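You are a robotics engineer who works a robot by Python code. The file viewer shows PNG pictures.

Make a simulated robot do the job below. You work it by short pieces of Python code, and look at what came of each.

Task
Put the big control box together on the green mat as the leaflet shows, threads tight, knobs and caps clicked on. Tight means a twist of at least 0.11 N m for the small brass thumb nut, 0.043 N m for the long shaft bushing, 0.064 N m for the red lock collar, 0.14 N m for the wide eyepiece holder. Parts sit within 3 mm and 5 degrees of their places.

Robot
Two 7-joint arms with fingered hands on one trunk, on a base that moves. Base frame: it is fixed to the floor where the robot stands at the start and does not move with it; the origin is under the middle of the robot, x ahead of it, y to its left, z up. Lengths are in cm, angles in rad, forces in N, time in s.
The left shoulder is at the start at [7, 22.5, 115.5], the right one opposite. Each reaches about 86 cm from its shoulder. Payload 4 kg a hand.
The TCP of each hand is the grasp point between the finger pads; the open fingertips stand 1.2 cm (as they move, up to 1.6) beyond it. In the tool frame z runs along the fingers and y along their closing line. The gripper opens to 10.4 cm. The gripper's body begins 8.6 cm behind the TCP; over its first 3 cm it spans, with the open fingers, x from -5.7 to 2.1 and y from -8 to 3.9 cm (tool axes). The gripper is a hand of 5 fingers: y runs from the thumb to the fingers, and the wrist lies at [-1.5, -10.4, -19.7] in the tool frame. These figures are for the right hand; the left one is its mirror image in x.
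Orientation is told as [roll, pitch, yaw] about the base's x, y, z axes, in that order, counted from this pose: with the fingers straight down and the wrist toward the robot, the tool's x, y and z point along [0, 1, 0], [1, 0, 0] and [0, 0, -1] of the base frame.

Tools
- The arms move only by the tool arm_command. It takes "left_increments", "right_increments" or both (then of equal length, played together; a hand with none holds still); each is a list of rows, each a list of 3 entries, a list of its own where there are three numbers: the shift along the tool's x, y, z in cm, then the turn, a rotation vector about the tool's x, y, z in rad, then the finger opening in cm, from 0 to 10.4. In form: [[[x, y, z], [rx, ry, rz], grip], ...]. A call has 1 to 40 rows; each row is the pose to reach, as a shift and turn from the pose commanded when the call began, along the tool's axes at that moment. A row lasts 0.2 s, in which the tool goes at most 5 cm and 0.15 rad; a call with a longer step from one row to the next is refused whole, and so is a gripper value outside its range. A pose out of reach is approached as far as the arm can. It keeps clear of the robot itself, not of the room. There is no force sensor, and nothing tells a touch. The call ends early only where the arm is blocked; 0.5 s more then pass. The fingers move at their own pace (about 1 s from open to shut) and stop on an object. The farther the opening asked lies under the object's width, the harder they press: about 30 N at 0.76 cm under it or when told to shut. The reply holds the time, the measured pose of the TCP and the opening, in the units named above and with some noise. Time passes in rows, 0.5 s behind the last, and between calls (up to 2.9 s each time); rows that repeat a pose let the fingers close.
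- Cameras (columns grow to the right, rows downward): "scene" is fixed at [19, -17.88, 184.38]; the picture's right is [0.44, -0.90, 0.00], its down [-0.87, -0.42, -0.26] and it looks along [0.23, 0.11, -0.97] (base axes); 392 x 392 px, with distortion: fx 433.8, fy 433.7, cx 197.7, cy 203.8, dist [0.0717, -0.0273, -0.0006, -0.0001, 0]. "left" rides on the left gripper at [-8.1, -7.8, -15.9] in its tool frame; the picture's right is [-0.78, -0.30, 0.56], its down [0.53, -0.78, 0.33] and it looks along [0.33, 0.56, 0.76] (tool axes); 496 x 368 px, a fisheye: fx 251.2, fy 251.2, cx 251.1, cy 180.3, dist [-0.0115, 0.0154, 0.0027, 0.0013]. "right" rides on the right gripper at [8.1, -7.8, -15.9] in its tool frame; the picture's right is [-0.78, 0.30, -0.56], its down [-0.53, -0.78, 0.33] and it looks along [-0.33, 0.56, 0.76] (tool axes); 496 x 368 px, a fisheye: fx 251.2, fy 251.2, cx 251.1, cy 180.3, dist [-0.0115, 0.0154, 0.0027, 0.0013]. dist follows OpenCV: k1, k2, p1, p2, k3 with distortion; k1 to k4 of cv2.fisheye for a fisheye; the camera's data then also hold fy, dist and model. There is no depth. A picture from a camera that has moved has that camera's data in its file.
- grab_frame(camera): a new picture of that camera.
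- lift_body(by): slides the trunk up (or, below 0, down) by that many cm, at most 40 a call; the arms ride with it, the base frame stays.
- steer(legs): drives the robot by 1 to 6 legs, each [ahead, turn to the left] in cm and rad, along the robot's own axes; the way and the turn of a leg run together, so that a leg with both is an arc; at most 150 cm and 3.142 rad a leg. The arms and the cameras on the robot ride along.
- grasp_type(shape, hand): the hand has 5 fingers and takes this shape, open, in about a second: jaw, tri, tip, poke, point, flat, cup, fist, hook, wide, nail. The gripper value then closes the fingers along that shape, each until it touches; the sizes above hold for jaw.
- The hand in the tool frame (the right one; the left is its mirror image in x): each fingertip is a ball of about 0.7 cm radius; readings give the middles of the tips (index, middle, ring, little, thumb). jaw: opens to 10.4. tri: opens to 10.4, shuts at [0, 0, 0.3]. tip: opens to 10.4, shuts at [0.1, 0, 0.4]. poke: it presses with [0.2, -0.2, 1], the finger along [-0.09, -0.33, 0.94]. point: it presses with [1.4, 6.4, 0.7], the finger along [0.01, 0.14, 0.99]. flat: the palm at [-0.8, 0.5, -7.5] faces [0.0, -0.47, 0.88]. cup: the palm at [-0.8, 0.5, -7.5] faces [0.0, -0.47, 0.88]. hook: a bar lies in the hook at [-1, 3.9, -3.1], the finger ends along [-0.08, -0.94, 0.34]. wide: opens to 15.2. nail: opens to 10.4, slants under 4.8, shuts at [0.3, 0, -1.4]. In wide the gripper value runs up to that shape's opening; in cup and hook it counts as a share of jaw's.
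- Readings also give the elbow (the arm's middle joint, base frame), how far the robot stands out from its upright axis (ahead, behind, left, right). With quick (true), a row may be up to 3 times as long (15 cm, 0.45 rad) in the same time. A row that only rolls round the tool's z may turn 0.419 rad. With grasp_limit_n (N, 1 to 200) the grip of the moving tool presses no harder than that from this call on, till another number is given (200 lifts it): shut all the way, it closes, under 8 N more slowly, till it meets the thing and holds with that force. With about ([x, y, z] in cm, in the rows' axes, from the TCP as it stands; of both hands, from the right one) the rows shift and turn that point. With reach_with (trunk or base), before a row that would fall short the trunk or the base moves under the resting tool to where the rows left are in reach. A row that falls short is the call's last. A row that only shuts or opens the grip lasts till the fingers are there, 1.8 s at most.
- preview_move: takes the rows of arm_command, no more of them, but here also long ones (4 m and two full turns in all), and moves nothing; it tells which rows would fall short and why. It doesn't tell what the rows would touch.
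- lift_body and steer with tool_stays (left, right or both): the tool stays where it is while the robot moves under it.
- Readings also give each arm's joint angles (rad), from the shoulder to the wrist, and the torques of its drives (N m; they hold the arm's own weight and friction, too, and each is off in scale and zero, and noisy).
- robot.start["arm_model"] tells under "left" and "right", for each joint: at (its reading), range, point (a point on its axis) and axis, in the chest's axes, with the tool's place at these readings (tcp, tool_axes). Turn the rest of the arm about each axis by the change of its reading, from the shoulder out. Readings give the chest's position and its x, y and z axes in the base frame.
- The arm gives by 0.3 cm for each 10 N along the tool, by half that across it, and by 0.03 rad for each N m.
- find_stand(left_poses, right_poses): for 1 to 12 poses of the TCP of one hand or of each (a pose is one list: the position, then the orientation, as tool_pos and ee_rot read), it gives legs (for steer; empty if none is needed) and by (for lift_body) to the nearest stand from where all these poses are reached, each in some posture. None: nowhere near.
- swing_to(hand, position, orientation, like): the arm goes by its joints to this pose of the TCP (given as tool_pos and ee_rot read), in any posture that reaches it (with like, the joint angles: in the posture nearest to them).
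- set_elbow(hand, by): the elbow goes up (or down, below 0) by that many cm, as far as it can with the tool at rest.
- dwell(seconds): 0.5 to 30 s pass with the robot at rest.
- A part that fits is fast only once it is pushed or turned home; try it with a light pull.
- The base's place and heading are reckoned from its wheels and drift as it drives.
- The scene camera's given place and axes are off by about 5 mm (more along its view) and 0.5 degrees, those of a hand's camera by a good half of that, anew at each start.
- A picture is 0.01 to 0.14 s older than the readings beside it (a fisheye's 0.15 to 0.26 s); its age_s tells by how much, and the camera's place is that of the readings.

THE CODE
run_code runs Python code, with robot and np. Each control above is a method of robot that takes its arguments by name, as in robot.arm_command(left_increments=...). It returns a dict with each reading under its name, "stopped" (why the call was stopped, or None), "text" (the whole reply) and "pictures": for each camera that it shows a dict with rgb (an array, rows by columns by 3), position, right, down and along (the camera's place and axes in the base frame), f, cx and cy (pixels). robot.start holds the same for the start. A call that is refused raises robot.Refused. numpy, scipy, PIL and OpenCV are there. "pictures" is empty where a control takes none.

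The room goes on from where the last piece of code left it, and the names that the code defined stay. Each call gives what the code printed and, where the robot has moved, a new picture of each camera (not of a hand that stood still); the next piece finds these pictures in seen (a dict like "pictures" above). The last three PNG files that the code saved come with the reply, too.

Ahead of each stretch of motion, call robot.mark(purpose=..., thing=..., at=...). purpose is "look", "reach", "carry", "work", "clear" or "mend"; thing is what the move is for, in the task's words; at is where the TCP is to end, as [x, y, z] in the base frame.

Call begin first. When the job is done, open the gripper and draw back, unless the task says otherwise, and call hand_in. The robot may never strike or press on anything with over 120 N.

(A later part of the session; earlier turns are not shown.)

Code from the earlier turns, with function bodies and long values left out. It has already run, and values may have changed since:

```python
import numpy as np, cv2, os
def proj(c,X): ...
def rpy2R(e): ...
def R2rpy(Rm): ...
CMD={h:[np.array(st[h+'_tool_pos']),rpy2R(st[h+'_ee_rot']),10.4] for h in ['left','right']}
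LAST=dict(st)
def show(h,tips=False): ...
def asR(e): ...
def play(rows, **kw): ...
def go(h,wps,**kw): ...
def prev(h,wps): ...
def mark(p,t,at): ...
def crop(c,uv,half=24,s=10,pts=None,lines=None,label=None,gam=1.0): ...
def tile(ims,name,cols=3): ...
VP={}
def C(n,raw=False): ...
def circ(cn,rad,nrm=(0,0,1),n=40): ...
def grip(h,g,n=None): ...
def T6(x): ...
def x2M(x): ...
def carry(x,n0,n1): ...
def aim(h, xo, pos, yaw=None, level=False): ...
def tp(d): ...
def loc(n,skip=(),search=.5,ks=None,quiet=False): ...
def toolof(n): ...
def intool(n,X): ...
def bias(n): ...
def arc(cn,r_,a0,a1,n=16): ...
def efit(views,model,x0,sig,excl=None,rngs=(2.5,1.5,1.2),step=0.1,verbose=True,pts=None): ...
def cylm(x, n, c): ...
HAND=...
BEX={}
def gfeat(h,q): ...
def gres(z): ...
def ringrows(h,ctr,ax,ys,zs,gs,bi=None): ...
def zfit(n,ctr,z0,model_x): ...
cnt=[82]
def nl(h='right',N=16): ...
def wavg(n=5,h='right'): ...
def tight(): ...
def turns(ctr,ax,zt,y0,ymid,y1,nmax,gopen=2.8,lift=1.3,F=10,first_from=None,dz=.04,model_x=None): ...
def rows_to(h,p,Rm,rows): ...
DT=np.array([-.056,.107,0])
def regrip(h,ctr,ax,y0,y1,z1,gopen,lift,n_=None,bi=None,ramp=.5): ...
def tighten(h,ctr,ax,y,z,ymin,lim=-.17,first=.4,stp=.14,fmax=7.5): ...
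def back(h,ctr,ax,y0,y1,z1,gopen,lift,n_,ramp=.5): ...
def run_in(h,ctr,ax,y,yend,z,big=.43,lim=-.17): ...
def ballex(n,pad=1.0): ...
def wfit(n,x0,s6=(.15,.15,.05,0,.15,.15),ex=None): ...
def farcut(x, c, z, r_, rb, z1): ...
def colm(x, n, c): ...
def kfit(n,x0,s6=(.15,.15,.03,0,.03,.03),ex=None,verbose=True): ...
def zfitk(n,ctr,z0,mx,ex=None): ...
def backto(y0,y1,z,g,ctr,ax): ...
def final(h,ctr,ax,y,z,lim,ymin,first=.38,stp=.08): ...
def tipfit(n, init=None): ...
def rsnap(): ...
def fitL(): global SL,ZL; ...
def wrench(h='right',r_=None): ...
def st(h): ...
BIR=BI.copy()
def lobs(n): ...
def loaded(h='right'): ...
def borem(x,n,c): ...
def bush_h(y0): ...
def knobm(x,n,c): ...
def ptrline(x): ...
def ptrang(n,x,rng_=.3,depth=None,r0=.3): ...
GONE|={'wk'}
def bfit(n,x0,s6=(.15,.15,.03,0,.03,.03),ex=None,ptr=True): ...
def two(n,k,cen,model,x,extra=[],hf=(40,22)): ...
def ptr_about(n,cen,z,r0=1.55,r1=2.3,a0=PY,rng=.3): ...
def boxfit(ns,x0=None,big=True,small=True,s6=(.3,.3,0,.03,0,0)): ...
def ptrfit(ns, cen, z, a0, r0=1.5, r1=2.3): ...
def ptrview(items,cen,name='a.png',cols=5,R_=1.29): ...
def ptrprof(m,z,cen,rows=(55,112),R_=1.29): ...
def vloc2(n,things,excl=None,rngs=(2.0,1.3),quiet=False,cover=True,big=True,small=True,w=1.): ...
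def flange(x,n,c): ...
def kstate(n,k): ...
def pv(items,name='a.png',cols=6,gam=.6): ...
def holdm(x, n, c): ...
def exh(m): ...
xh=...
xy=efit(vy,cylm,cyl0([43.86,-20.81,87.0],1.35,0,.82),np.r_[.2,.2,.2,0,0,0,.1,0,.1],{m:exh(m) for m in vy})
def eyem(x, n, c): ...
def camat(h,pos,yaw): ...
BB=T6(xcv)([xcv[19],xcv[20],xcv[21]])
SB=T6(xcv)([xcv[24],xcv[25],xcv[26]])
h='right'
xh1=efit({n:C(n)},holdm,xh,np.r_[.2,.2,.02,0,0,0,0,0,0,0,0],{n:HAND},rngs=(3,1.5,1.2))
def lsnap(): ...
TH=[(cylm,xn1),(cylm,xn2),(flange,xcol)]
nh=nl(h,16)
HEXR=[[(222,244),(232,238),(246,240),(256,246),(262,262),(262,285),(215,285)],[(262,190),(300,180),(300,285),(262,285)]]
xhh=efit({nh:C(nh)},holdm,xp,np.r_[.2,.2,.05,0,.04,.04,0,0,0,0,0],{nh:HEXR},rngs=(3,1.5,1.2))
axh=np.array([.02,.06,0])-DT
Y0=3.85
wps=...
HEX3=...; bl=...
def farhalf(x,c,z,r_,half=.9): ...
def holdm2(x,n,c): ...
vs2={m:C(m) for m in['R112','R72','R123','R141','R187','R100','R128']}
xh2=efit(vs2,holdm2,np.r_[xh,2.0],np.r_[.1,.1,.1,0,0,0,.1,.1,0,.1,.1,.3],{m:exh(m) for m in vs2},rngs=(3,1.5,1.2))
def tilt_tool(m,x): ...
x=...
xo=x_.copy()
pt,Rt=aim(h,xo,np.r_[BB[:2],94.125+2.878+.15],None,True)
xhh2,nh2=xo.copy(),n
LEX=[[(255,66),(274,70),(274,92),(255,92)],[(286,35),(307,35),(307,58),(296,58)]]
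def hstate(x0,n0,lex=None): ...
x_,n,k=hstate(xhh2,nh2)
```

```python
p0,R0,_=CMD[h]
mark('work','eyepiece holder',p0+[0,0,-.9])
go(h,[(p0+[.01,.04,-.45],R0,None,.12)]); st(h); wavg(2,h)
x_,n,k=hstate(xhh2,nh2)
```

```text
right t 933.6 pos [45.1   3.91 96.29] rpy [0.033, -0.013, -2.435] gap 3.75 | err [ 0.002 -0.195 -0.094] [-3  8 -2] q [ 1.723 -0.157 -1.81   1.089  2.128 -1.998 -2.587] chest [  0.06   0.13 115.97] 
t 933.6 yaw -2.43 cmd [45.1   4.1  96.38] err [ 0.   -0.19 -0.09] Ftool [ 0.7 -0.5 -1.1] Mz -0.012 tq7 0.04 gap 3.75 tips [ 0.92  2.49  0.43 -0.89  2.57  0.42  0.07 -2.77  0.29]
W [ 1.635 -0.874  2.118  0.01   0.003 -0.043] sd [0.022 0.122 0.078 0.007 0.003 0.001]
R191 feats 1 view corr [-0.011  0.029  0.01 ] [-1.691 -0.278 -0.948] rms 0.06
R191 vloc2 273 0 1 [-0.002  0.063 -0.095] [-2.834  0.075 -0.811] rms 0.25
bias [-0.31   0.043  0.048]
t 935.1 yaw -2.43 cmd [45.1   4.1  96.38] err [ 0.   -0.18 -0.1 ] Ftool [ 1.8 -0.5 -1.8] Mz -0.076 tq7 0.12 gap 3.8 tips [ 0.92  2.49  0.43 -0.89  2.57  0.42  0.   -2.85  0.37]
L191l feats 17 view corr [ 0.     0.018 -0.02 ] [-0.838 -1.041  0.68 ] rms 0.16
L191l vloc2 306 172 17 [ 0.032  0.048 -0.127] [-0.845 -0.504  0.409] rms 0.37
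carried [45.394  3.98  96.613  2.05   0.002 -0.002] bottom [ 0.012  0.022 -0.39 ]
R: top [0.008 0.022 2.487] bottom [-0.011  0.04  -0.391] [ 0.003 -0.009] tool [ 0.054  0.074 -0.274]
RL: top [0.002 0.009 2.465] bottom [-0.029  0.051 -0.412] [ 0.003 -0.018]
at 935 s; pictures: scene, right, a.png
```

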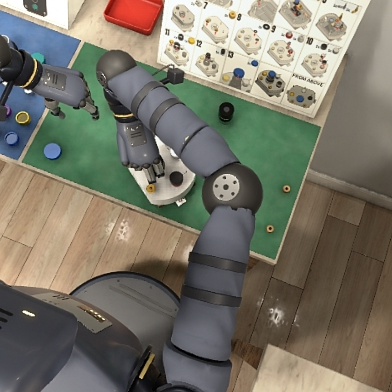

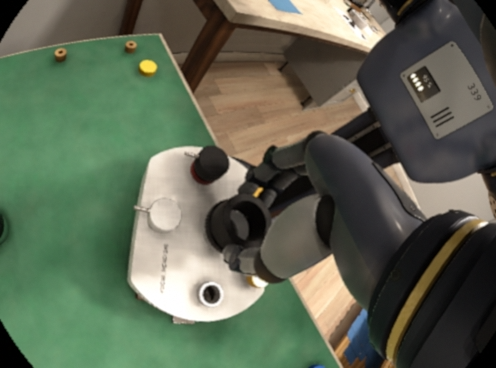

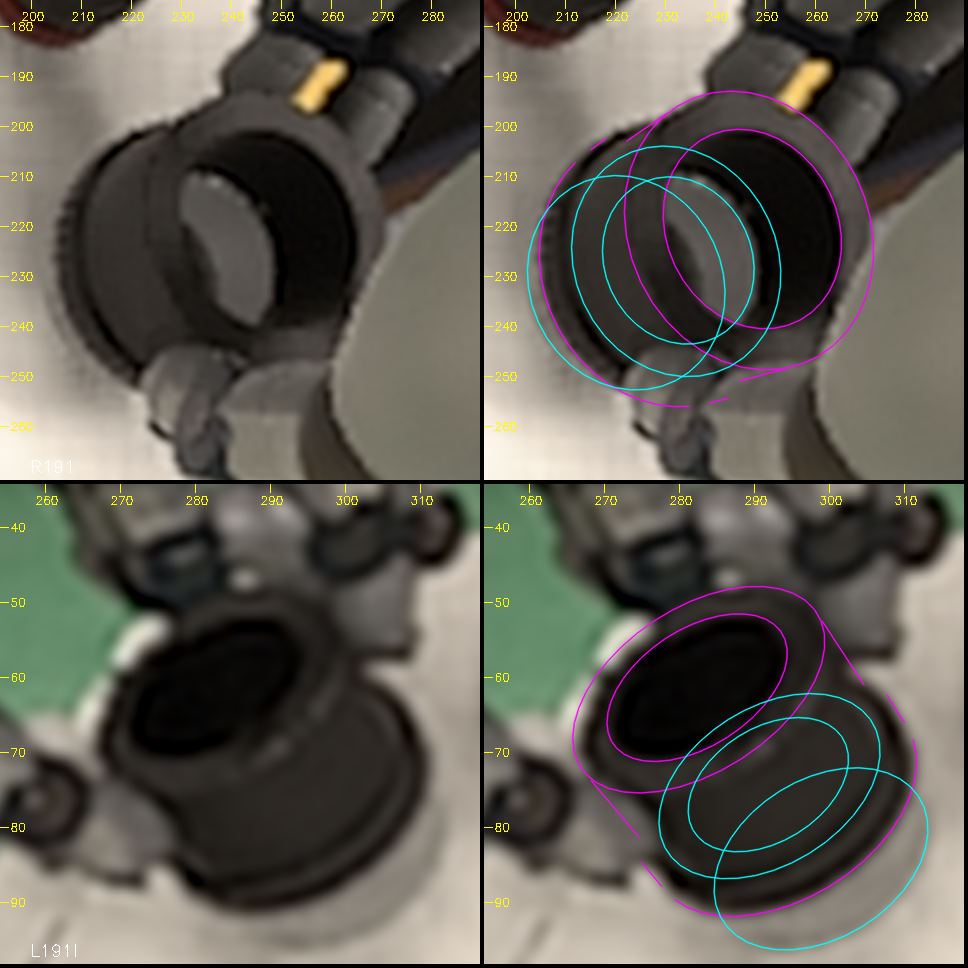

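```python
Q=rpy2R([0,0,R2rpy(CMD[h][1])[2]]).T@CMD[h][1]; oh=np.array([.054,.074,-.274])
def ringQ(ctr,o,Q,ys,ztop,gs):
    rows=[]
    for y,z,g in zip(ys,ztop,gs):
        R_=rpy2R([0,0,y]); rows.append((np.r_[ctr[:2],z]-R_@Q@o+R_@DT+BIR,R_@Q,float(g)))
    return rows
yc=R2rpy(CMD[h][1])[2]%(2*np.pi); print(yc,ringQ(BB,oh,Q,[yc],[96.6],[0])[0][0],CMD[h][0])
Y1=-.45; N_=int(np.ceil((yc-Y1)/.145)); u=np.arange(1,N_+1)/N_
rows=ringQ(BB,oh,Q,yc+(Y1-yc)*u,96.56-.08*u,[0.]*N_)
mark('work','eyepiece holder',rows[-1][0])
play({h:rows[:15]}); st(h)
if not loaded(h):
    play({h:rows[15:]}); st(h)
n=nl(h,16); loc(n); vloc2(n,TH[:2],HEX3,big=False); print('bias',bias(n))
k=lsnap(); loc(k); vloc2(k,TH[:2],[[(240,0),(335,0),(335,100),(275,100),(240,72)]],big=False)
x_=efit({n:C(n)},holdm,np.r_[BB[:2],96.5,0,0,0,xh2[6:]],np.r_[.1,.1,.1,0,.03,.03,np.zeros(6)],{n:HEXR},rngs=(2,1.5,1.2),step=.06); print(x_[:3]-BB,intool(n,x_[:3]))
two(n,k,BB+[0,0,1.5],holdm,x_,bl,hf=(60,45))
```

```text
3.849906052921015 [45.147  4.072 96.284] [45.098  4.105 96.384]
t 938.6 yaw 1.70 cmd [45.33  4.07 96.2 ] err [-0.07 -0.02  0.06] Ftool [-0.2 -2.4  0.5] Mz -0.008 tq7 -0.05 gap 3.78 tips [ 0.85  2.64  0.44 -0.89  2.57  0.42  0.07 -2.78  0.27]
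R192 no feats
R192 vloc2 223 95 0 [0.031 0.122 0.039] [-1.787  0.901 -2.035] rms 0.25
bias [-0.089  0.199 -0.076]
L192l feats 20 view corr [ 0.01   0.034 -0.036] [-1.086 -1.222  0.902] rms 0.17
L192l vloc2 248 79 20 [ 0.082  0.041 -0.127] [-1.614 -1.558  0.775] rms 0.43
fit [45.357  4.009 96.515  0.     0.004 -0.004  2.232  1.597  2.     2.464  2.878  2.117] 
  sd [0.008 0.014 0.026 0.    0.004 0.003 0.    0.    0.    0.    0.    0.   ] rms 0.53 n 347
[-0.016  0.05   2.389] [ 0.054  0.151 -0.232]
at 939 s; pictures: scene, right, a.png
```

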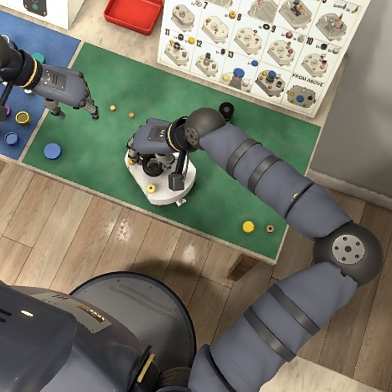

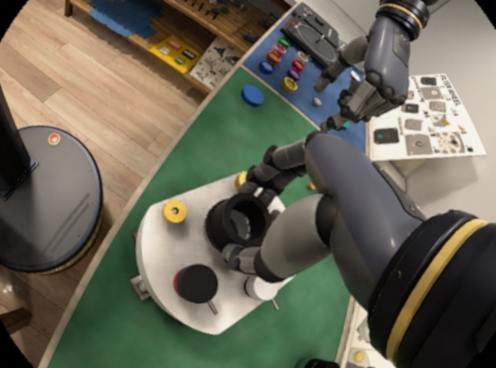

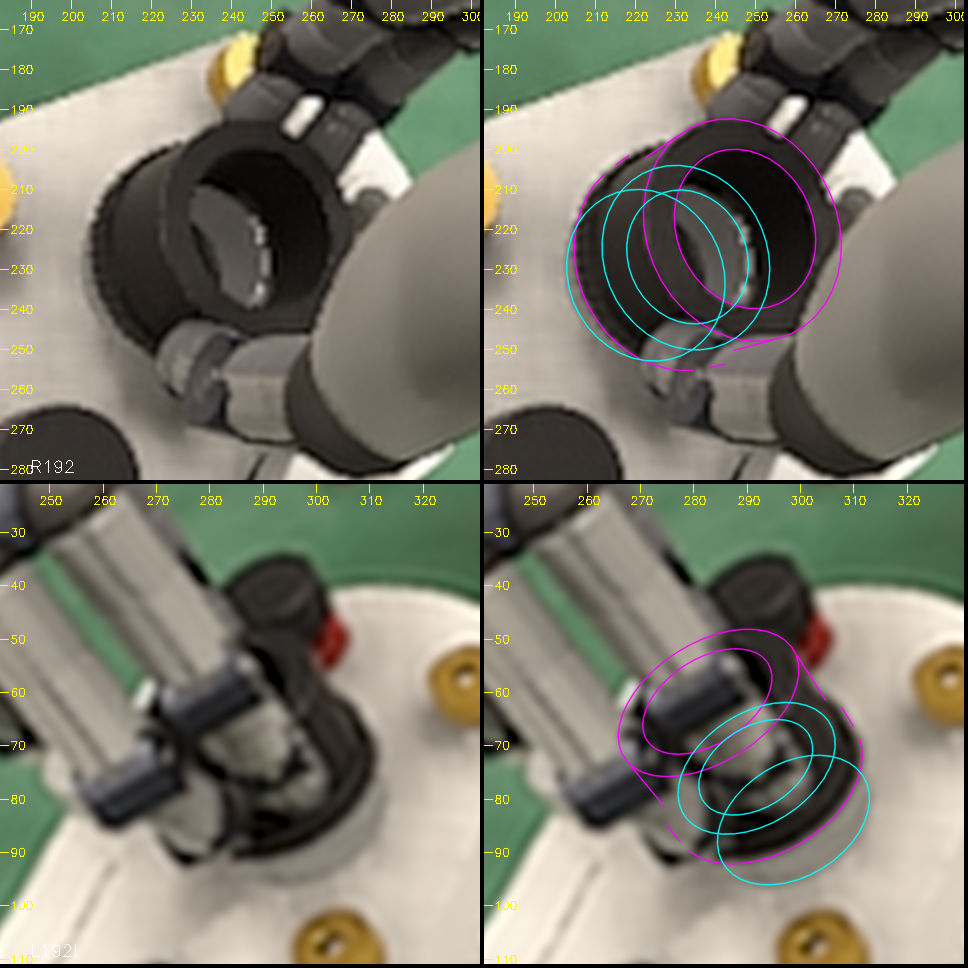

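```python
def loaded3(h='right'):
    w=wrench(h); t_=np.array(LAST[h+'_fingertips']); return np.linalg.norm(w[:2])>5 or t_[4,0]-(t_[0,0]+t_[1,0])/2<-.25 or w[5]<-.13
BC=np.array([45.37,3.99,94.125])
yc=R2rpy(CMD[h][1])[2]; N_=int(np.ceil((yc-Y1)/.145)); u=np.arange(1,N_+1)/N_
rows=ringQ(BC,oh,Q,yc+(Y1-yc)*u,96.5-.08*u,[0.]*N_)
play({h:rows}); st(h)
def hz(z0=96.4):
    m=nl(h,16); loc(m); vloc2(m,TH[:2],HEX3,big=False); print('bias',bias(m))
    k=lsnap(); loc(k); vloc2(k,TH[:2],[[(240,0),(335,0),(335,100),(275,100),(240,72)]],big=False)
    x=efit({m:C(m)},holdm,np.r_[BC[:2],z0,0,0,0,xh2[6:]],np.r_[.05,.05,.1,0,.02,.02,np.zeros(6)],{m:HEXR},rngs=(2,1.5,1.2),step=.06,verbose=False); print('top',x[:6],'tool',intool(m,x[:3]))
    two(m,k,BB+[0,0,1.5],holdm,x,bl,hf=(60,45)); return x,m,k
x_,n,k=hz()
```

```text
t 942.4 yaw -0.45 cmd [45.22  3.94 96.1 ] err [-0.09  0.01  0.08] Ftool [1.1 1.7 3.8] Mz -0.015 tq7 0.01 gap 3.71 tips [ 0.88  2.52  0.43 -0.89  2.57  0.42  0.   -2.91  0.2 ]
R193 feats 19 view corr [ 0.005  0.024 -0.049] [0.296 0.078 1.342] rms 0.06
R193 vloc2 259 120 19 [-0.089 -0.019 -0.109] [-1.137  1.368  2.784] rms 0.35
bias [-0.094 -0.045 -0.085]
L193l feats 21 view corr [ 0.014  0.037 -0.047] [-0.588 -1.337  0.667] rms 0.15
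L193l vloc2 254 92 21 [ 0.061  0.034 -0.122] [-1.05  -1.422  0.363] rms 0.36
top [45.347  4.017 96.526  0.    -0.009 -0.001] tool [ 0.049  0.018 -0.336]
at 943 s; pictures: scene, right, a.png
```

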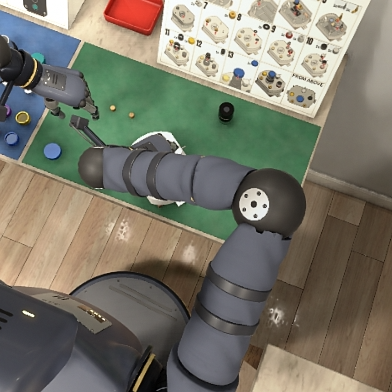

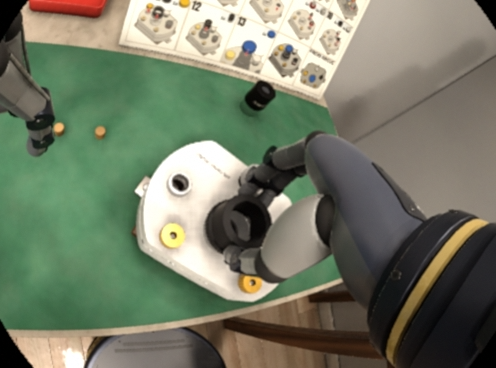

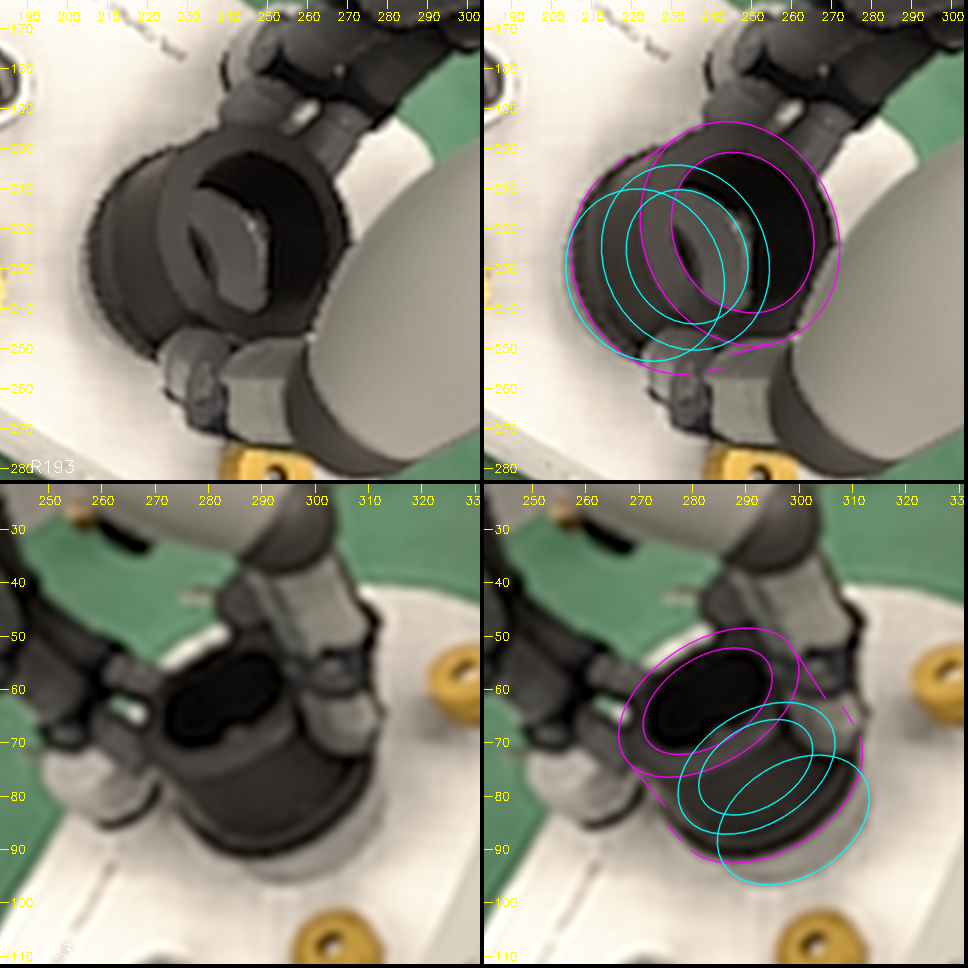

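```python
I3=np.eye(3); oh=np.array([.04,.06,-.27]); Y0=3.95
def rewind(y0,y1,ztop,n_,gopen=5.4,lift=.3):
    N_=int(np.ceil(abs(y1-y0)/.145)); u=np.arange(1,N_+1)/N_
    arch=np.clip(np.minimum(u,1-u)*abs(y1-y0)/.5,0,1); arch=arch*arch*(3-2*arch)
    play({h:[(CMD[h][0],CMD[h][1],gopen)]})
    play({h:ringQ(BC,oh,I3,y0+(y1-y0)*u,ztop+lift*arch,[gopen]*N_)})
    play({h:[(CMD[h][0],CMD[h][1],0.)]},grasp_limit_n=n_); st(h)
def turn(y0,y1,z0,pitch=.1,chunk=2.3):
    N_=int(np.ceil(abs(y1-y0)/.145)); u=np.arange(1,N_+1)/N_; ys=y0+(y1-y0)*u
    rows=ringQ(BC,oh,I3,ys,z0-pitch*(y0-ys)/6.283,[0.]*N_); m=int(np.ceil(chunk/.145))
    for i in range(0,N_,m):
        play({h:rows[i:i+m]}); st(h)
        if loaded3(h): print('loaded'); return ys[min(N_,i+m)-1]
    return ys[-1]
rewind(Y1,Y0,96.52,8)
yc=turn(Y0,Y1,96.52)
x_,n,k=hz()
```

```text
t 952.2 yaw -2.33 cmd [45.13  4.08 96.21] err [0.1  0.08 0.08] Ftool [-0.1 -0.4 -0.1] Mz 0.034 tq7 -0.03 gap 4.0 tips [ 0.92  2.59  0.4  -0.89  2.75  0.41  0.04 -2.79  0.26]
t 955.9 yaw 1.68 cmd [45.33  4.11 96.17] err [-0.05 -0.2  -0.03] Ftool [-3.2 -0.8 -0.3] Mz -0.057 tq7 -0.11 gap 3.81 tips [ 0.92  2.59  0.4  -0.87  2.66  0.43  0.05 -2.77  0.28]
t 959.4 yaw -0.45 cmd [45.24  3.94 96.14] err [-0.17  0.02  0.02] Ftool [-0.8  2.  -0.9] Mz -0.024 tq7 -0.01 gap 3.8 tips [ 0.93  2.52  0.39 -0.89  2.5   0.35  0.   -2.92  0.31]
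R194 feats 19 view corr [ 0.006  0.04  -0.005] [-1.549  0.31   0.858] rms 0.05
R194 vloc2 256 118 19 [-0.073  0.036 -0.021] [-1.776  1.31   2.264] rms 0.34
bias [-0.06  -0.077 -0.006]
L194l feats 21 view corr [ 0.012  0.039 -0.042] [-0.769 -1.295  0.469] rms 0.16
L194l vloc2 258 85 21 [ 0.076  0.057 -0.132] [-1.11  -1.517  0.375] rms 0.36
top [45.334  4.032 96.468  0.    -0.006 -0.002] tool [ 0.028  0.03  -0.323]
at 960 s; pictures: scene, a.png
```

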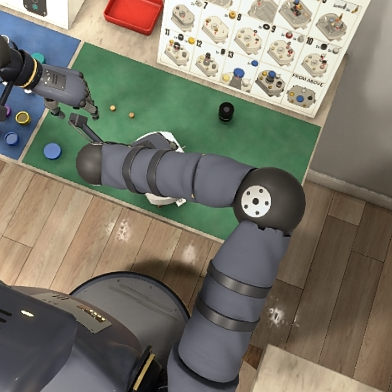

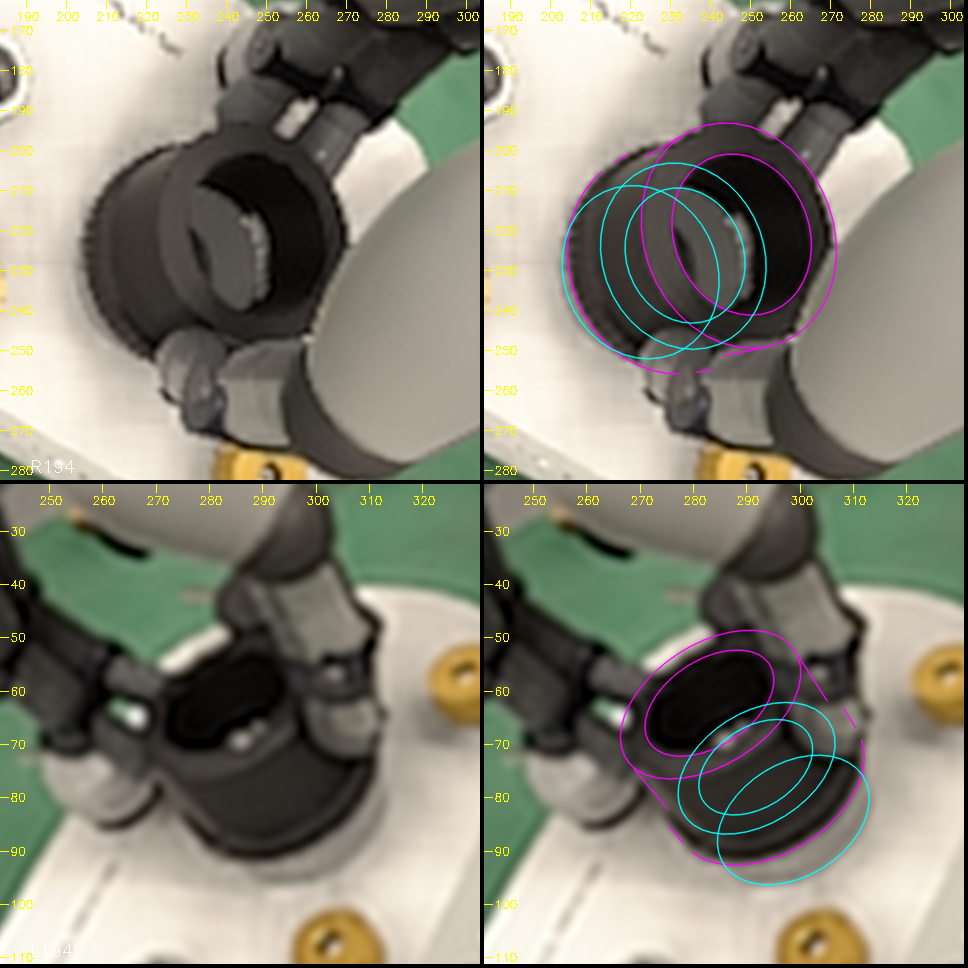

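```python
BC=np.array([45.32,4.03,94.125])
rewind(Y1,Y0,96.46,8)
yc=turn(Y0,Y1,96.46,.09)
x_,n,k=hz()
```

```text
t 969.1 yaw -2.33 cmd [45.08  4.12 96.15] err [ 0.02  0.02 -0.21] Ftool [-0.1  0.3  0.4] Mz -0.076 tq7 0.04 gap 3.93 tips [ 0.99  2.59  0.48 -0.84  2.58  0.34  0.   -2.84  0.36]
t 972.7 yaw 1.68 cmd [45.28  4.15 96.12] err [-0.06 -0.04 -0.03] Ftool [-0.5  0.7  0.5] Mz -0.096 tq7 0.04 gap 3.71 tips [ 0.99  2.59  0.48 -0.83  2.5   0.4  -0.05 -2.88  0.3 ]
t 976.3 yaw -0.45 cmd [45.19  3.98 96.09] err [-0.13 -0.1   0.01] Ftool [-1.3 -0.7 -0.2] Mz -0.015 tq7 -0.05 gap 3.75 tips [ 0.87  2.53  0.41 -0.83  2.5   0.4  -0.05 -2.88  0.3 ]
R195 feats 18 view corr [-0.022  0.022 -0.016] [-0.331 -0.293 -0.447] rms 0.04
R195 vloc2 257 115 18 [-0.134 -0.014 -0.032] [-1.151  1.344  1.246] rms 0.35
bias [-0.079 -0.005  0.055]
L195l feats 21 view corr [ 0.011  0.035 -0.041] [-0.7   -1.362  0.591] rms 0.16
L195l vloc2 259 96 21 [ 0.059  0.048 -0.122] [-1.009 -1.387  0.471] rms 0.35
top [45.335  4.027 96.4    0.    -0.007 -0.002] tool [ 0.066  0.046 -0.368]
at 977 s; pictures: scene, a.png
```

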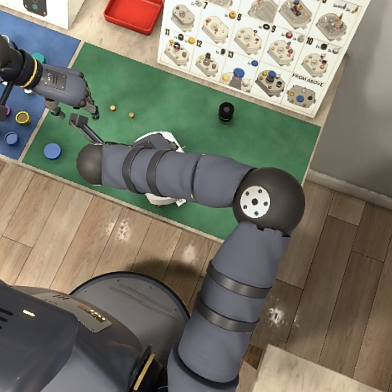

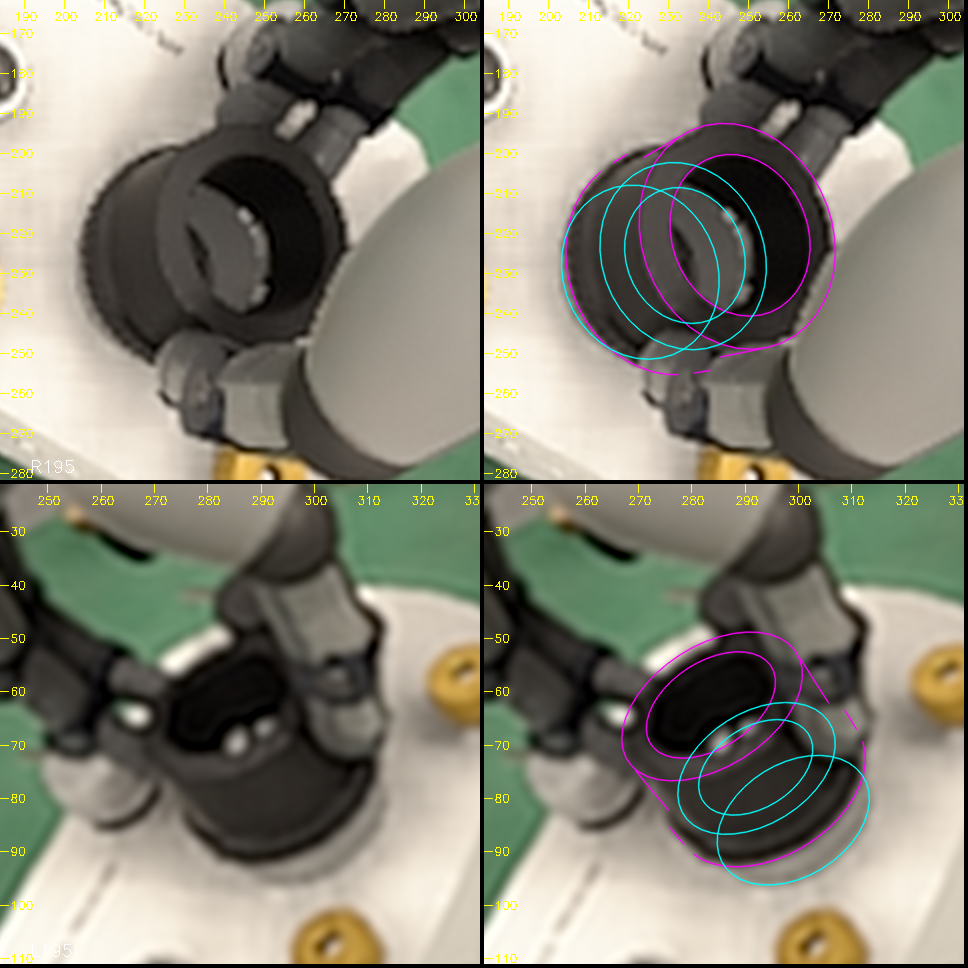

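```python
rewind(Y1,Y0,96.40,8)
yc=turn(Y0,Y1,96.40,.09,1.5)
x_,n,k=hz(96.33)
```

```text
t 986.0 yaw -2.33 cmd [45.08  4.12 96.09] err [ 0.06  0.01 -0.08] Ftool [ 0.6 -0.6  0.1] Mz 0.045 tq7 -0.04 gap 3.89 tips [ 0.88  2.56  0.4  -0.95  2.6   0.45  0.   -2.77  0.36]
t 988.7 yaw 2.39 cmd [45.22  4.19 96.07] err [-0.01 -0.16  0.03] Ftool [-0.6 -0.5 -0.4] Mz 0.015 tq7 -0.06 gap 3.74 tips [ 0.88  2.56  0.4  -0.94  2.49  0.42  0.   -2.77  0.36]
t 991.2 yaw 0.83 cmd [45.29  4.06 96.05] err [-0.08 -0.16 -0.12] Ftool [-0.4  0.7 -1.1] Mz -0.048 tq7 0.02 gap 3.82 tips [ 0.89  2.51  0.42 -0.94  2.49  0.42 -0.06 -2.87  0.3 ]
t 993.3 yaw -0.45 cmd [45.19  3.98 96.03] err [-0.07 -0.09  0.01] Ftool [ 1.8 -0.9 -1. ] Mz -0.014 tq7 0.05 gap 3.81 tips [ 0.89  2.51  0.42 -0.94  2.49  0.42 -0.06 -2.87  0.3 ]
R196 feats 19 view corr [ 0.048 -0.004  0.056] [-1.3    0.8    1.053] rms 0.06
R196 vloc2 257 115 19 [-0.035 -0.039  0.085] [-1.586  1.966  2.451] rms 0.32
bias [-0.094 -0.004  0.037]
L196l feats 21 view corr [ 0.014  0.035 -0.043] [-0.643 -1.227  0.688] rms 0.15
L196l vloc2 251 87 21 [ 0.067  0.036 -0.126] [-1.137 -1.329  0.462] rms 0.38
top [45.337  4.046 96.346  0.    -0.009  0.   ] tool [ 0.078  0.026 -0.356]
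at 994 s; pictures: scene, a.png
```

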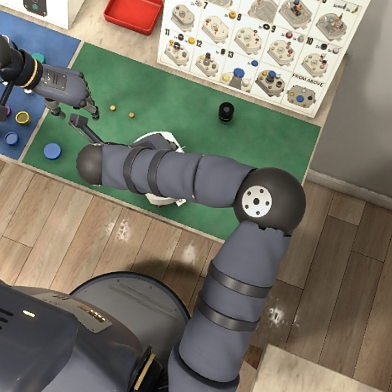

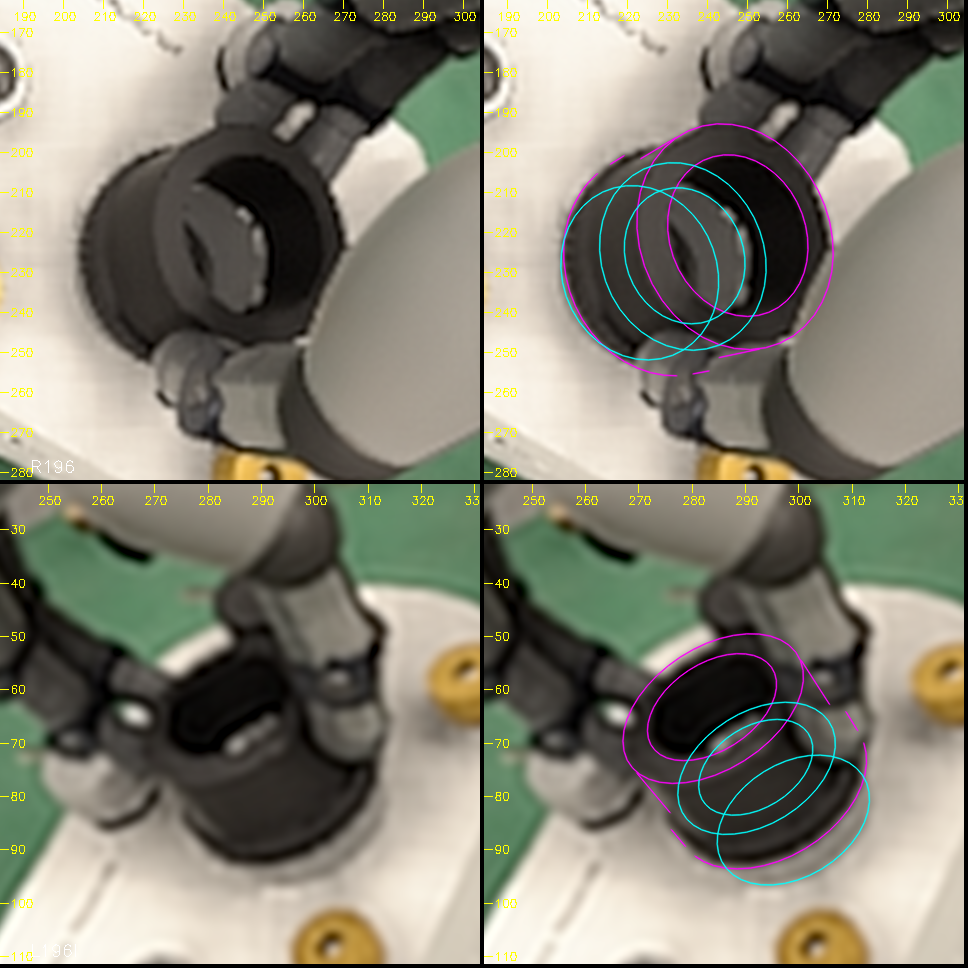

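```python
rewind(Y1,Y0,96.35,8)
yc=turn(Y0,Y1,96.35,.09,1.1)
x_,n,k=hz(96.28)
```

```text
t 1003.5 yaw -2.33 cmd [45.08  4.12 96.04] err [-0.02 -0.11 -0.04] Ftool [-0.1 -0.8 -1. ] Mz -0.001 tq7 -0.01 gap 3.87 tips [ 0.85  2.6   0.45 -0.92  2.6   0.39  0.   -2.74  0.25]
t 1005.6 yaw 2.81 cmd [45.17  4.2  96.02] err [-0.1  -0.14 -0.03] Ftool [-2.1 -0.4 -0.7] Mz -0.045 tq7 -0.07 gap 3.85 tips [ 0.85  2.6   0.45 -0.92  2.6   0.39 -0.04 -2.84  0.3 ]
t 1007.7 yaw 1.68 cmd [45.28  4.15 96.01] err [-0.08 -0.07  0.08] Ftool [ 1.3 -0.   0.5] Mz -0.163 tq7 0.16 gap 3.77 tips [ 0.91  2.5   0.43 -0.92  2.47  0.48 -0.04 -2.84  0.3 ]
loaded
R197 no feats
R197 vloc2 227 97 0 [ 0.055  0.034 -0.02 ] [ 0.229  1.271 -1.976] rms 0.25
bias [-0.128  0.23  -0.039]
L197l feats 20 view corr [ 0.007  0.031 -0.03 ] [-1.071 -1.366  0.709] rms 0.17
L197l vloc2 258 80 20 [ 0.04   0.045 -0.099] [-1.315 -1.303  0.751] rms 0.38
top [45.337  3.982 96.29   0.     0.    -0.01 ] tool [ 0.058  0.073 -0.243]
at 1008 s; pictures: scene, right, a.png
```

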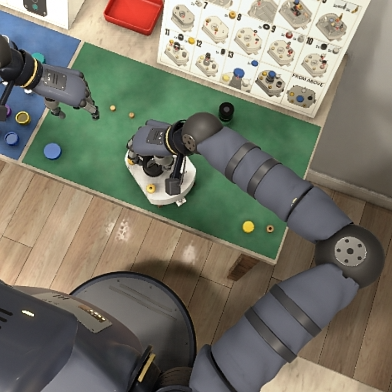

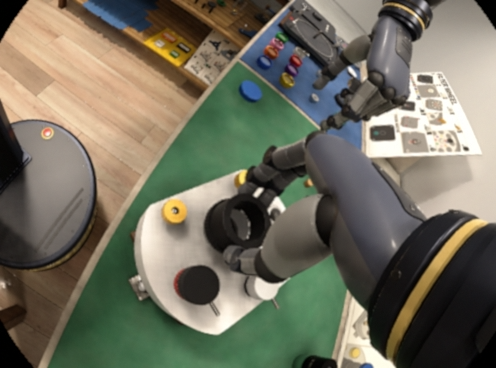

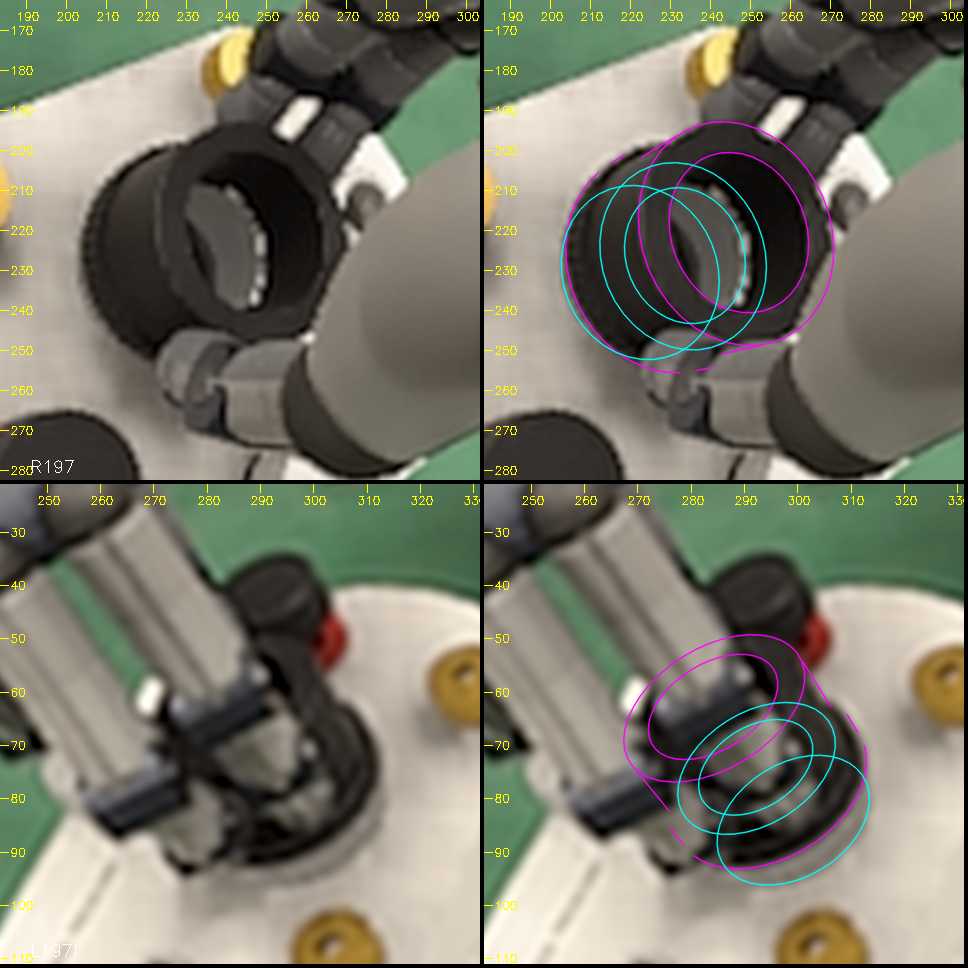

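```python
print(np.round(wrench(h),3)); W=wavg(2,h)
def loaded3(h='right'):
    w=wrench(h); t_=np.array(LAST[h+'_fingertips']); d=t_[4,0]-(t_[0,0]+t_[1,0])/2
    return np.linalg.norm(w[:2])>5 or d<-.25 or w[5]<-.2 or (w[5]<-.1 and d<-.12)
if W[5]>-.1:
    yc=turn(yc,Y1,96.31,.09,.75)
    x_,n,k=hz(96.28)
```

```text
[-1.106 -0.034 -0.769 -0.006 -0.012 -0.167]
W [-0.141  0.39  -0.421 -0.003 -0.016 -0.156] sd [0.169 0.184 0.327 0.008 0.007 0.014]
at 1009 s; pictures: scene
```

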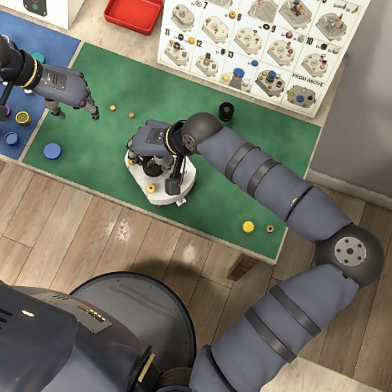

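```python
play({h:[(CMD[h][0],CMD[h][1],0.)]},grasp_limit_n=18)
y1=yc-.14
play({h:ringQ(BC,oh,I3,[yc-.07,y1],[96.3,96.3],[0.,0.])}); yc=y1; st(h); W=wavg(3,h); st(h)
cnt[0]+=1; k=lsnap(); loc(k); xx,_=boxfit([k],big=False); xx0,_=boxfit(['L197l'],big=False); xx0,_=boxfit(['L192l'],big=False)
```

```text
t 1010.7 yaw 1.54 cmd [45.28  4.13 95.99] err [-0.22 -0.11  0.  ] Ftool [-3.1 -0.5  0.1] Mz -0.261 tq7 0.07 gap 3.35 tips [ 1.04  2.39  0.43 -0.94  2.49  0.4  -0.28 -2.79  0.32]
W [ 2.071 -0.593 -0.249  0.004  0.027 -0.194] sd [0.277 0.137 0.181 0.01  0.006 0.052]
t 1012.2 yaw 1.54 cmd [45.28  4.13 95.99] err [-0.07 -0.09  0.07] Ftool [-1.8 -0.7  0.1] Mz -0.253 tq7 0.12 gap 3.36 tips [ 1.04  2.39  0.43 -0.94  2.49  0.4  -0.15 -2.78  0.3 ]
L198l feats 21 view corr [ 0.014  0.032 -0.037] [-0.811 -1.243  0.76 ] rms 0.17
L198l feats 21 view corr [ 0.014  0.032 -0.037] [-0.811 -1.244  0.76 ] rms 0.17
['L198l'] [ 0.077 -0.029  0.    -0.006  0.     0.   ]
L197l feats 20 view corr [ 0.007  0.031 -0.03 ] [-1.071 -1.365  0.71 ] rms 0.17
['L197l'] [ 0.059 -0.029  0.    -0.008  0.     0.   ]
L192l feats 20 view corr [ 0.01   0.033 -0.036] [-1.087 -1.223  0.904] rms 0.17
['L192l'] [ 0.08  -0.034  0.    -0.001  0.     0.   ]
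at 1012 s; pictures: scene, right
```

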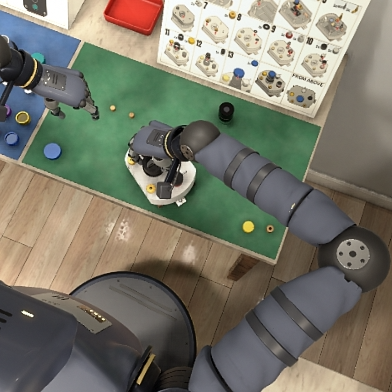

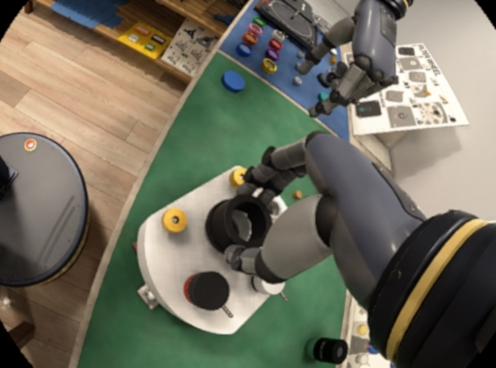

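```python
y1=yc-.11
play({h:ringQ(BC+[-.05,.02,0],oh,I3,[yc-.055,y1],[96.3,96.3],[0.,0.])}); yc=y1; st(h); W=wavg(3,h); st(h)
cnt[0]+=1; k=lsnap(); xx,_=boxfit([k],big=False)
```

```text
t 1013.0 yaw 1.43 cmd [45.24  4.14 95.99] err [-0.08 -0.07  0.06] Ftool [-0.8 -0.1 -0.2] Mz -0.231 tq7 0.15 gap 3.42 tips [ 1.04  2.39  0.43 -0.94  2.49  0.4  -0.24 -2.73  0.34]
W [ 0.518  0.239 -0.71   0.008  0.018 -0.32 ] sd [0.156 0.16  0.298 0.009 0.009 0.058]
t 1014.5 yaw 1.43 cmd [45.24  4.14 95.99] err [-0.06 -0.07  0.08] Ftool [-0.6  0.4  1.1] Mz -0.394 tq7 0.28 gap 3.33 tips [ 1.04  2.39  0.43 -0.94  2.49  0.4  -0.08 -2.77  0.23]
L199l feats 21 view corr [ 0.013  0.033 -0.037] [-0.766 -1.332  0.581] rms 0.17
['L199l'] [ 0.076 -0.032  0.    -0.008  0.     0.   ]
at 1014 s; pictures: scene, right
```

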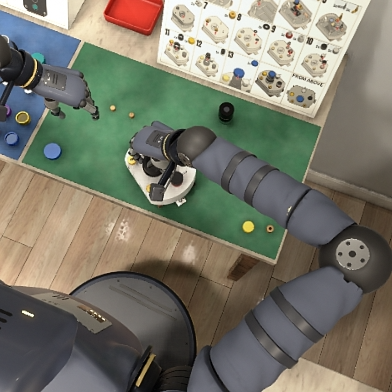

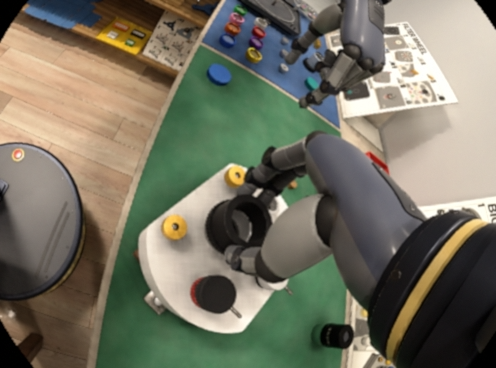

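```python
print(tp({'R187':(104.5,301),'R189':(129.5,46)}))
p0,R0,_=CMD[h]
mark('clear','eyepiece holder',p0+[0,0,3])
play({h:[(p0,R0,5.4)]},grasp_limit_n=10)
go(h,[(p0+[0,0,2.2],R0,5.4,1.1)])
BEX['holder']=(BC.copy(),2.5,92.1,96.35)
n=nl(h,16); loc(n); vloc2(n,TH[:2],None,big=False)
k=lsnap(); loc(k); vloc2(k,TH[:2],None,big=False)
xH=efit({n:C(n),k:C(k)},holdm,np.r_[BC[:2],96.28,0,0,0,xh2[6:]],np.r_[.05,.05,.1,0,.02,.02,np.zeros(6)],{n:[[(215,254),(262,254),(262,290),(215,290)]]},rngs=(2,1.5,1.2),step=.06)
yy=1.3; Ry=asR([0,0,yy]); oy=np.array([.02,.16,.6])
py=xy[:3]-Ry@oy+BIR+Ry@DT
mark('reach','yellow cap',py)
go(h,[([45.2,1,99.6],[0,0,1.4],5.0,2.),([44.3,-12,97],[0,0,1.35],4.4),(py+[0,.6,4.2],Ry,4.0,3.),(py+[0,0,2.2],Ry,4.0,1.2)])
n=nl(h,16); loc(n); print('bias',bias(n)); show(h,True)
xy1=efit({n:C(n)},cylm,xy,np.r_[.2,.2,.02,0,0,0,0,0,0],{n:[[(215,252),(262,252),(262,290),(215,290)]]},rngs=(3,1.5,1.2),step=.05); print(intool(n,xy1[:3]))
c=C(n); tile([crop(c,proj(c,xy1[:3]),50,8,lines=cylm(xy1,n,c),gam=.8)],'a.png',2)
```

```text
(array([ 45.569, -25.456,  87.012]), np.float64(1.0))
right t 1016.9 pos [45.25  4.06 98.28] rpy [0.002, -0.005, 1.432] gap 5.43 | err [ 0.013 -0.083  0.09 ] [5 1 3] q [ 1.96   0.433 -1.977  1.861  1.981 -0.614 -0.199] chest [  0.01   0.03 115.93] 
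R200 feats 1 view corr [ 0.037 -0.009 -0.008] [ 0.157  1.873 -1.441] rms 0.58
R200 vloc2 247 156 1 [0.125 0.027 0.089] [1.361 5.744 0.809] rms 0.28
L200l feats 20 view corr [ 0.008  0.028 -0.034] [-0.751 -1.493  0.739] rms 0.17
L200l vloc2 346 153 20 [ 0.056  0.038 -0.131] [-1.147 -1.337  0.496] rms 0.41
fit [45.379  3.972 96.265  0.    -0.006  0.007  2.232  1.597  2.     2.464  2.878  2.117] 
  sd [0.005 0.004 0.006 0.    0.003 0.003 0.    0.    0.    0.    0.    0.   ] rms 0.68 n 901
right t 1020.3 pos [ 43.63 -20.99  89.68] rpy [0.002, -0.002, 1.299] gap 4.06 | err [-0.136 -0.176 -0.064] [ 2  1 -1] q [ 1.871  1.162 -2.145  2.039  1.965 -0.702 -0.698] chest [  0.06  -0.18 115.82] 
R201 feats 14 view corr [0.026 0.012 0.041] [-1.82   0.293  1.062] rms 0.4
bias [-0.059  0.26   0.057]
right t 1020.8 pos [ 43.64 -20.98  89.71] rpy [0.002, -0.002, 1.299] gap 4.06 | err [-0.126 -0.166 -0.034] [ 2  1 -1] q [ 1.873  1.162 -2.145  2.039  1.963 -0.702 -0.698] chest [  0.07  -0.17 115.82] 
   tips [[0.83, 2.79, 0.41], [-0.94, 2.68, 0.38], [-2.52, -0.7, -5.63], [-3.74, -0.81, -6.18], [0.05, -2.78, 0.31]]
fit [ 43.871 -20.77   87.      0.      0.      0.      1.29    0.      0.903] 
  sd [0.01  0.007 0.018 0.    0.    0.    0.    0.    0.   ] rms 0.45 n 229
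[0.039 0.3   2.687]
at 1021 s; pictures: scene, right, a.png
```

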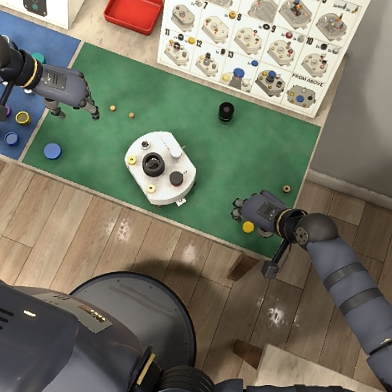

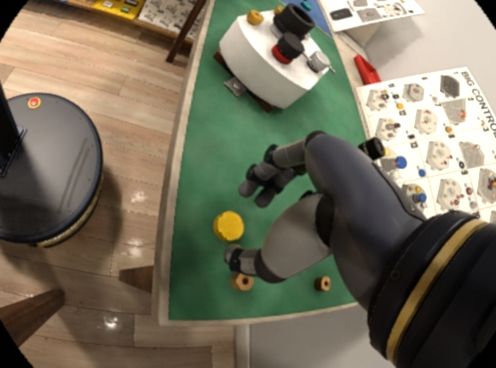

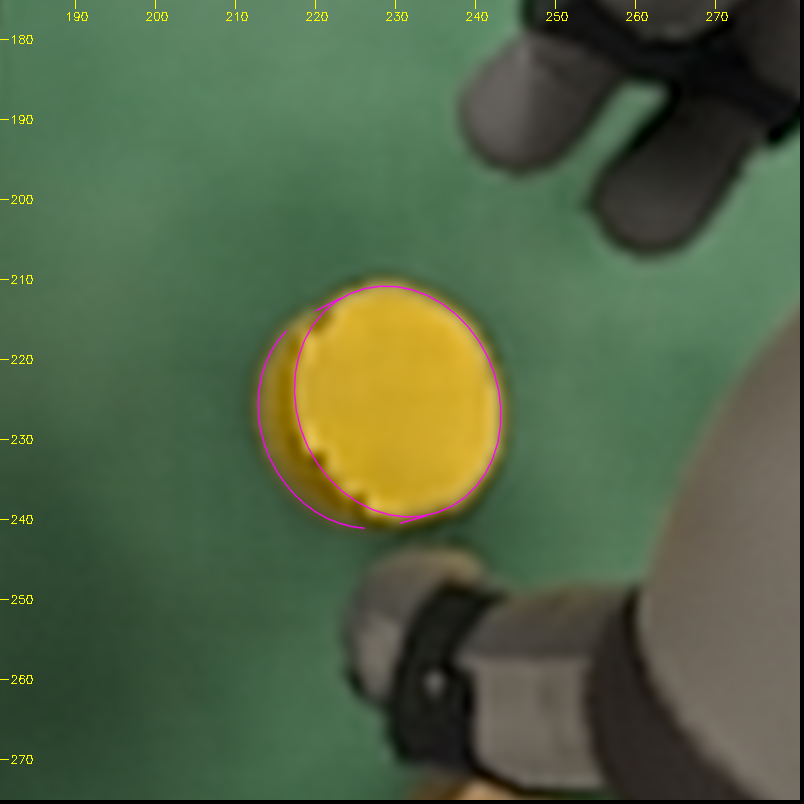

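```python
p0,R0,_=CMD[h]
py=p0+R0@[.03,.13,2.18]
go(h,[(py+[0,0,.5],R0,3.8,.9),(py,R0,3.6,.3)]); st(h)
grip(h,0.,8); st(h)
GONE.add('ycap')
mark('carry','yellow cap',SB+[0,0,.7])
go(h,[(py+[0,0,.8],R0,None,.8),(py+[0,0,3.5],R0,None,1.5)])
ny=nl(h,16); loc(ny); show(h,True)
xp=xy1.copy(); xp[:3]=(toolof(ny)@np.r_[.02,.16,.52,1])[:3]; xp[8]=.85
YEX=[[(222,240),(232,234),(246,236),(256,244),(262,262),(262,285),(215,285)]]
xyh=efit({ny:C(ny)},cylm,xp,np.r_[.2,.2,.05,0,.04,.04,0,0,0],{ny:YEX},rngs=(3,1.5,1.2),step=.05); print(intool(ny,xyh[:3]),tilt_tool(ny,xyh))
c=C(ny); tile([crop(c,proj(c,xyh[:3]),40,8,gam=.8),crop(c,proj(c,xyh[:3]),40,8,lines=cylm(xyh,ny,c),gam=.8)],'a.png',2)
```

```text
right t 1021.9 pos [ 43.64 -20.71  87.62] rpy [-0.001, -0.001, 1.296] gap 3.62 | err [-0.132 -0.03   0.056] [ 1 -1 -4] q [ 1.817  1.147 -2.152  2.023  1.939 -0.653 -0.71 ] chest [  0.07  -0.17 115.82] 
t 1021.9 yaw 1.30 cmd [ 43.77 -20.68  87.56] err [-0.13 -0.03  0.06] Ftool [-0.2  0.9  1.3] Mz -0.024 tq7 0.0 gap 3.62 tips [ 0.88  2.5   0.41 -0.86  2.49  0.41 -0.03 -2.5   0.32]
right t 1023.2 pos [ 43.63 -20.72  87.64] rpy [0.0, -0.003, 1.299] gap 2.19 | err [-0.142 -0.04   0.076] [ 3 -1 -1] q [ 1.819  1.147 -2.152  2.025  1.939 -0.654 -0.709] chest [  0.06  -0.17 115.82] 
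   tips [[0.79, 1.59, 0.42], [-0.93, 1.63, 0.31], [-2.5, -0.69, -5.73], [-3.6, -0.84, -6.25], [-0.03, -1.86, 0.22]]
t 1023.2 yaw 1.30 cmd [ 43.77 -20.68  87.56] err [-0.14 -0.04  0.08] Ftool [-0.1 -0.1  0.4] Mz -0.010 tq7 -0.02 gap 2.19 tips [ 0.79  1.59  0.42 -0.93  1.63  0.31 -0.03 -1.86  0.22]
right t 1024.3 pos [ 43.64 -20.87  91.15] rpy [0.0, -0.003, 1.297] gap 1.55 | err [-0.132 -0.19   0.086] [ 3 -1 -3] q [ 1.911  1.164 -2.145  2.049  1.977 -0.724 -0.681] chest [  0.06  -0.16 115.85] 
R202 feats 11 view corr [ 0.031 -0.008  0.019] [-0.414  1.434 -0.711] rms 0.08
right t 1024.8 pos [ 43.67 -20.88  91.13] rpy [0.001, -0.003, 1.298] gap 1.46 | err [-0.102 -0.2    0.066] [ 3  0 -2] q [ 1.909  1.164 -2.145  2.047  1.977 -0.724 -0.682] chest [  0.07  -0.17 115.85] 
   tips [[0.85, 1.23, 0.36], [-0.86, 1.17, 0.33], [-2.53, -0.54, -6.51], [-3.68, -0.51, -7.03], [0.07, -1.38, 0.18]]
fit [ 43.693 -20.943  90.433   0.     -0.084   0.012   1.29    0.      0.85 ] 
  sd [0.025 0.023 0.045 0.    0.022 0.01  0.    0.    0.   ] rms 0.67 n 105
[ 0.102 -0.104  0.548] [-0.01  -0.087  0.996]
at 1025 s; pictures: scene, right, a.png
```

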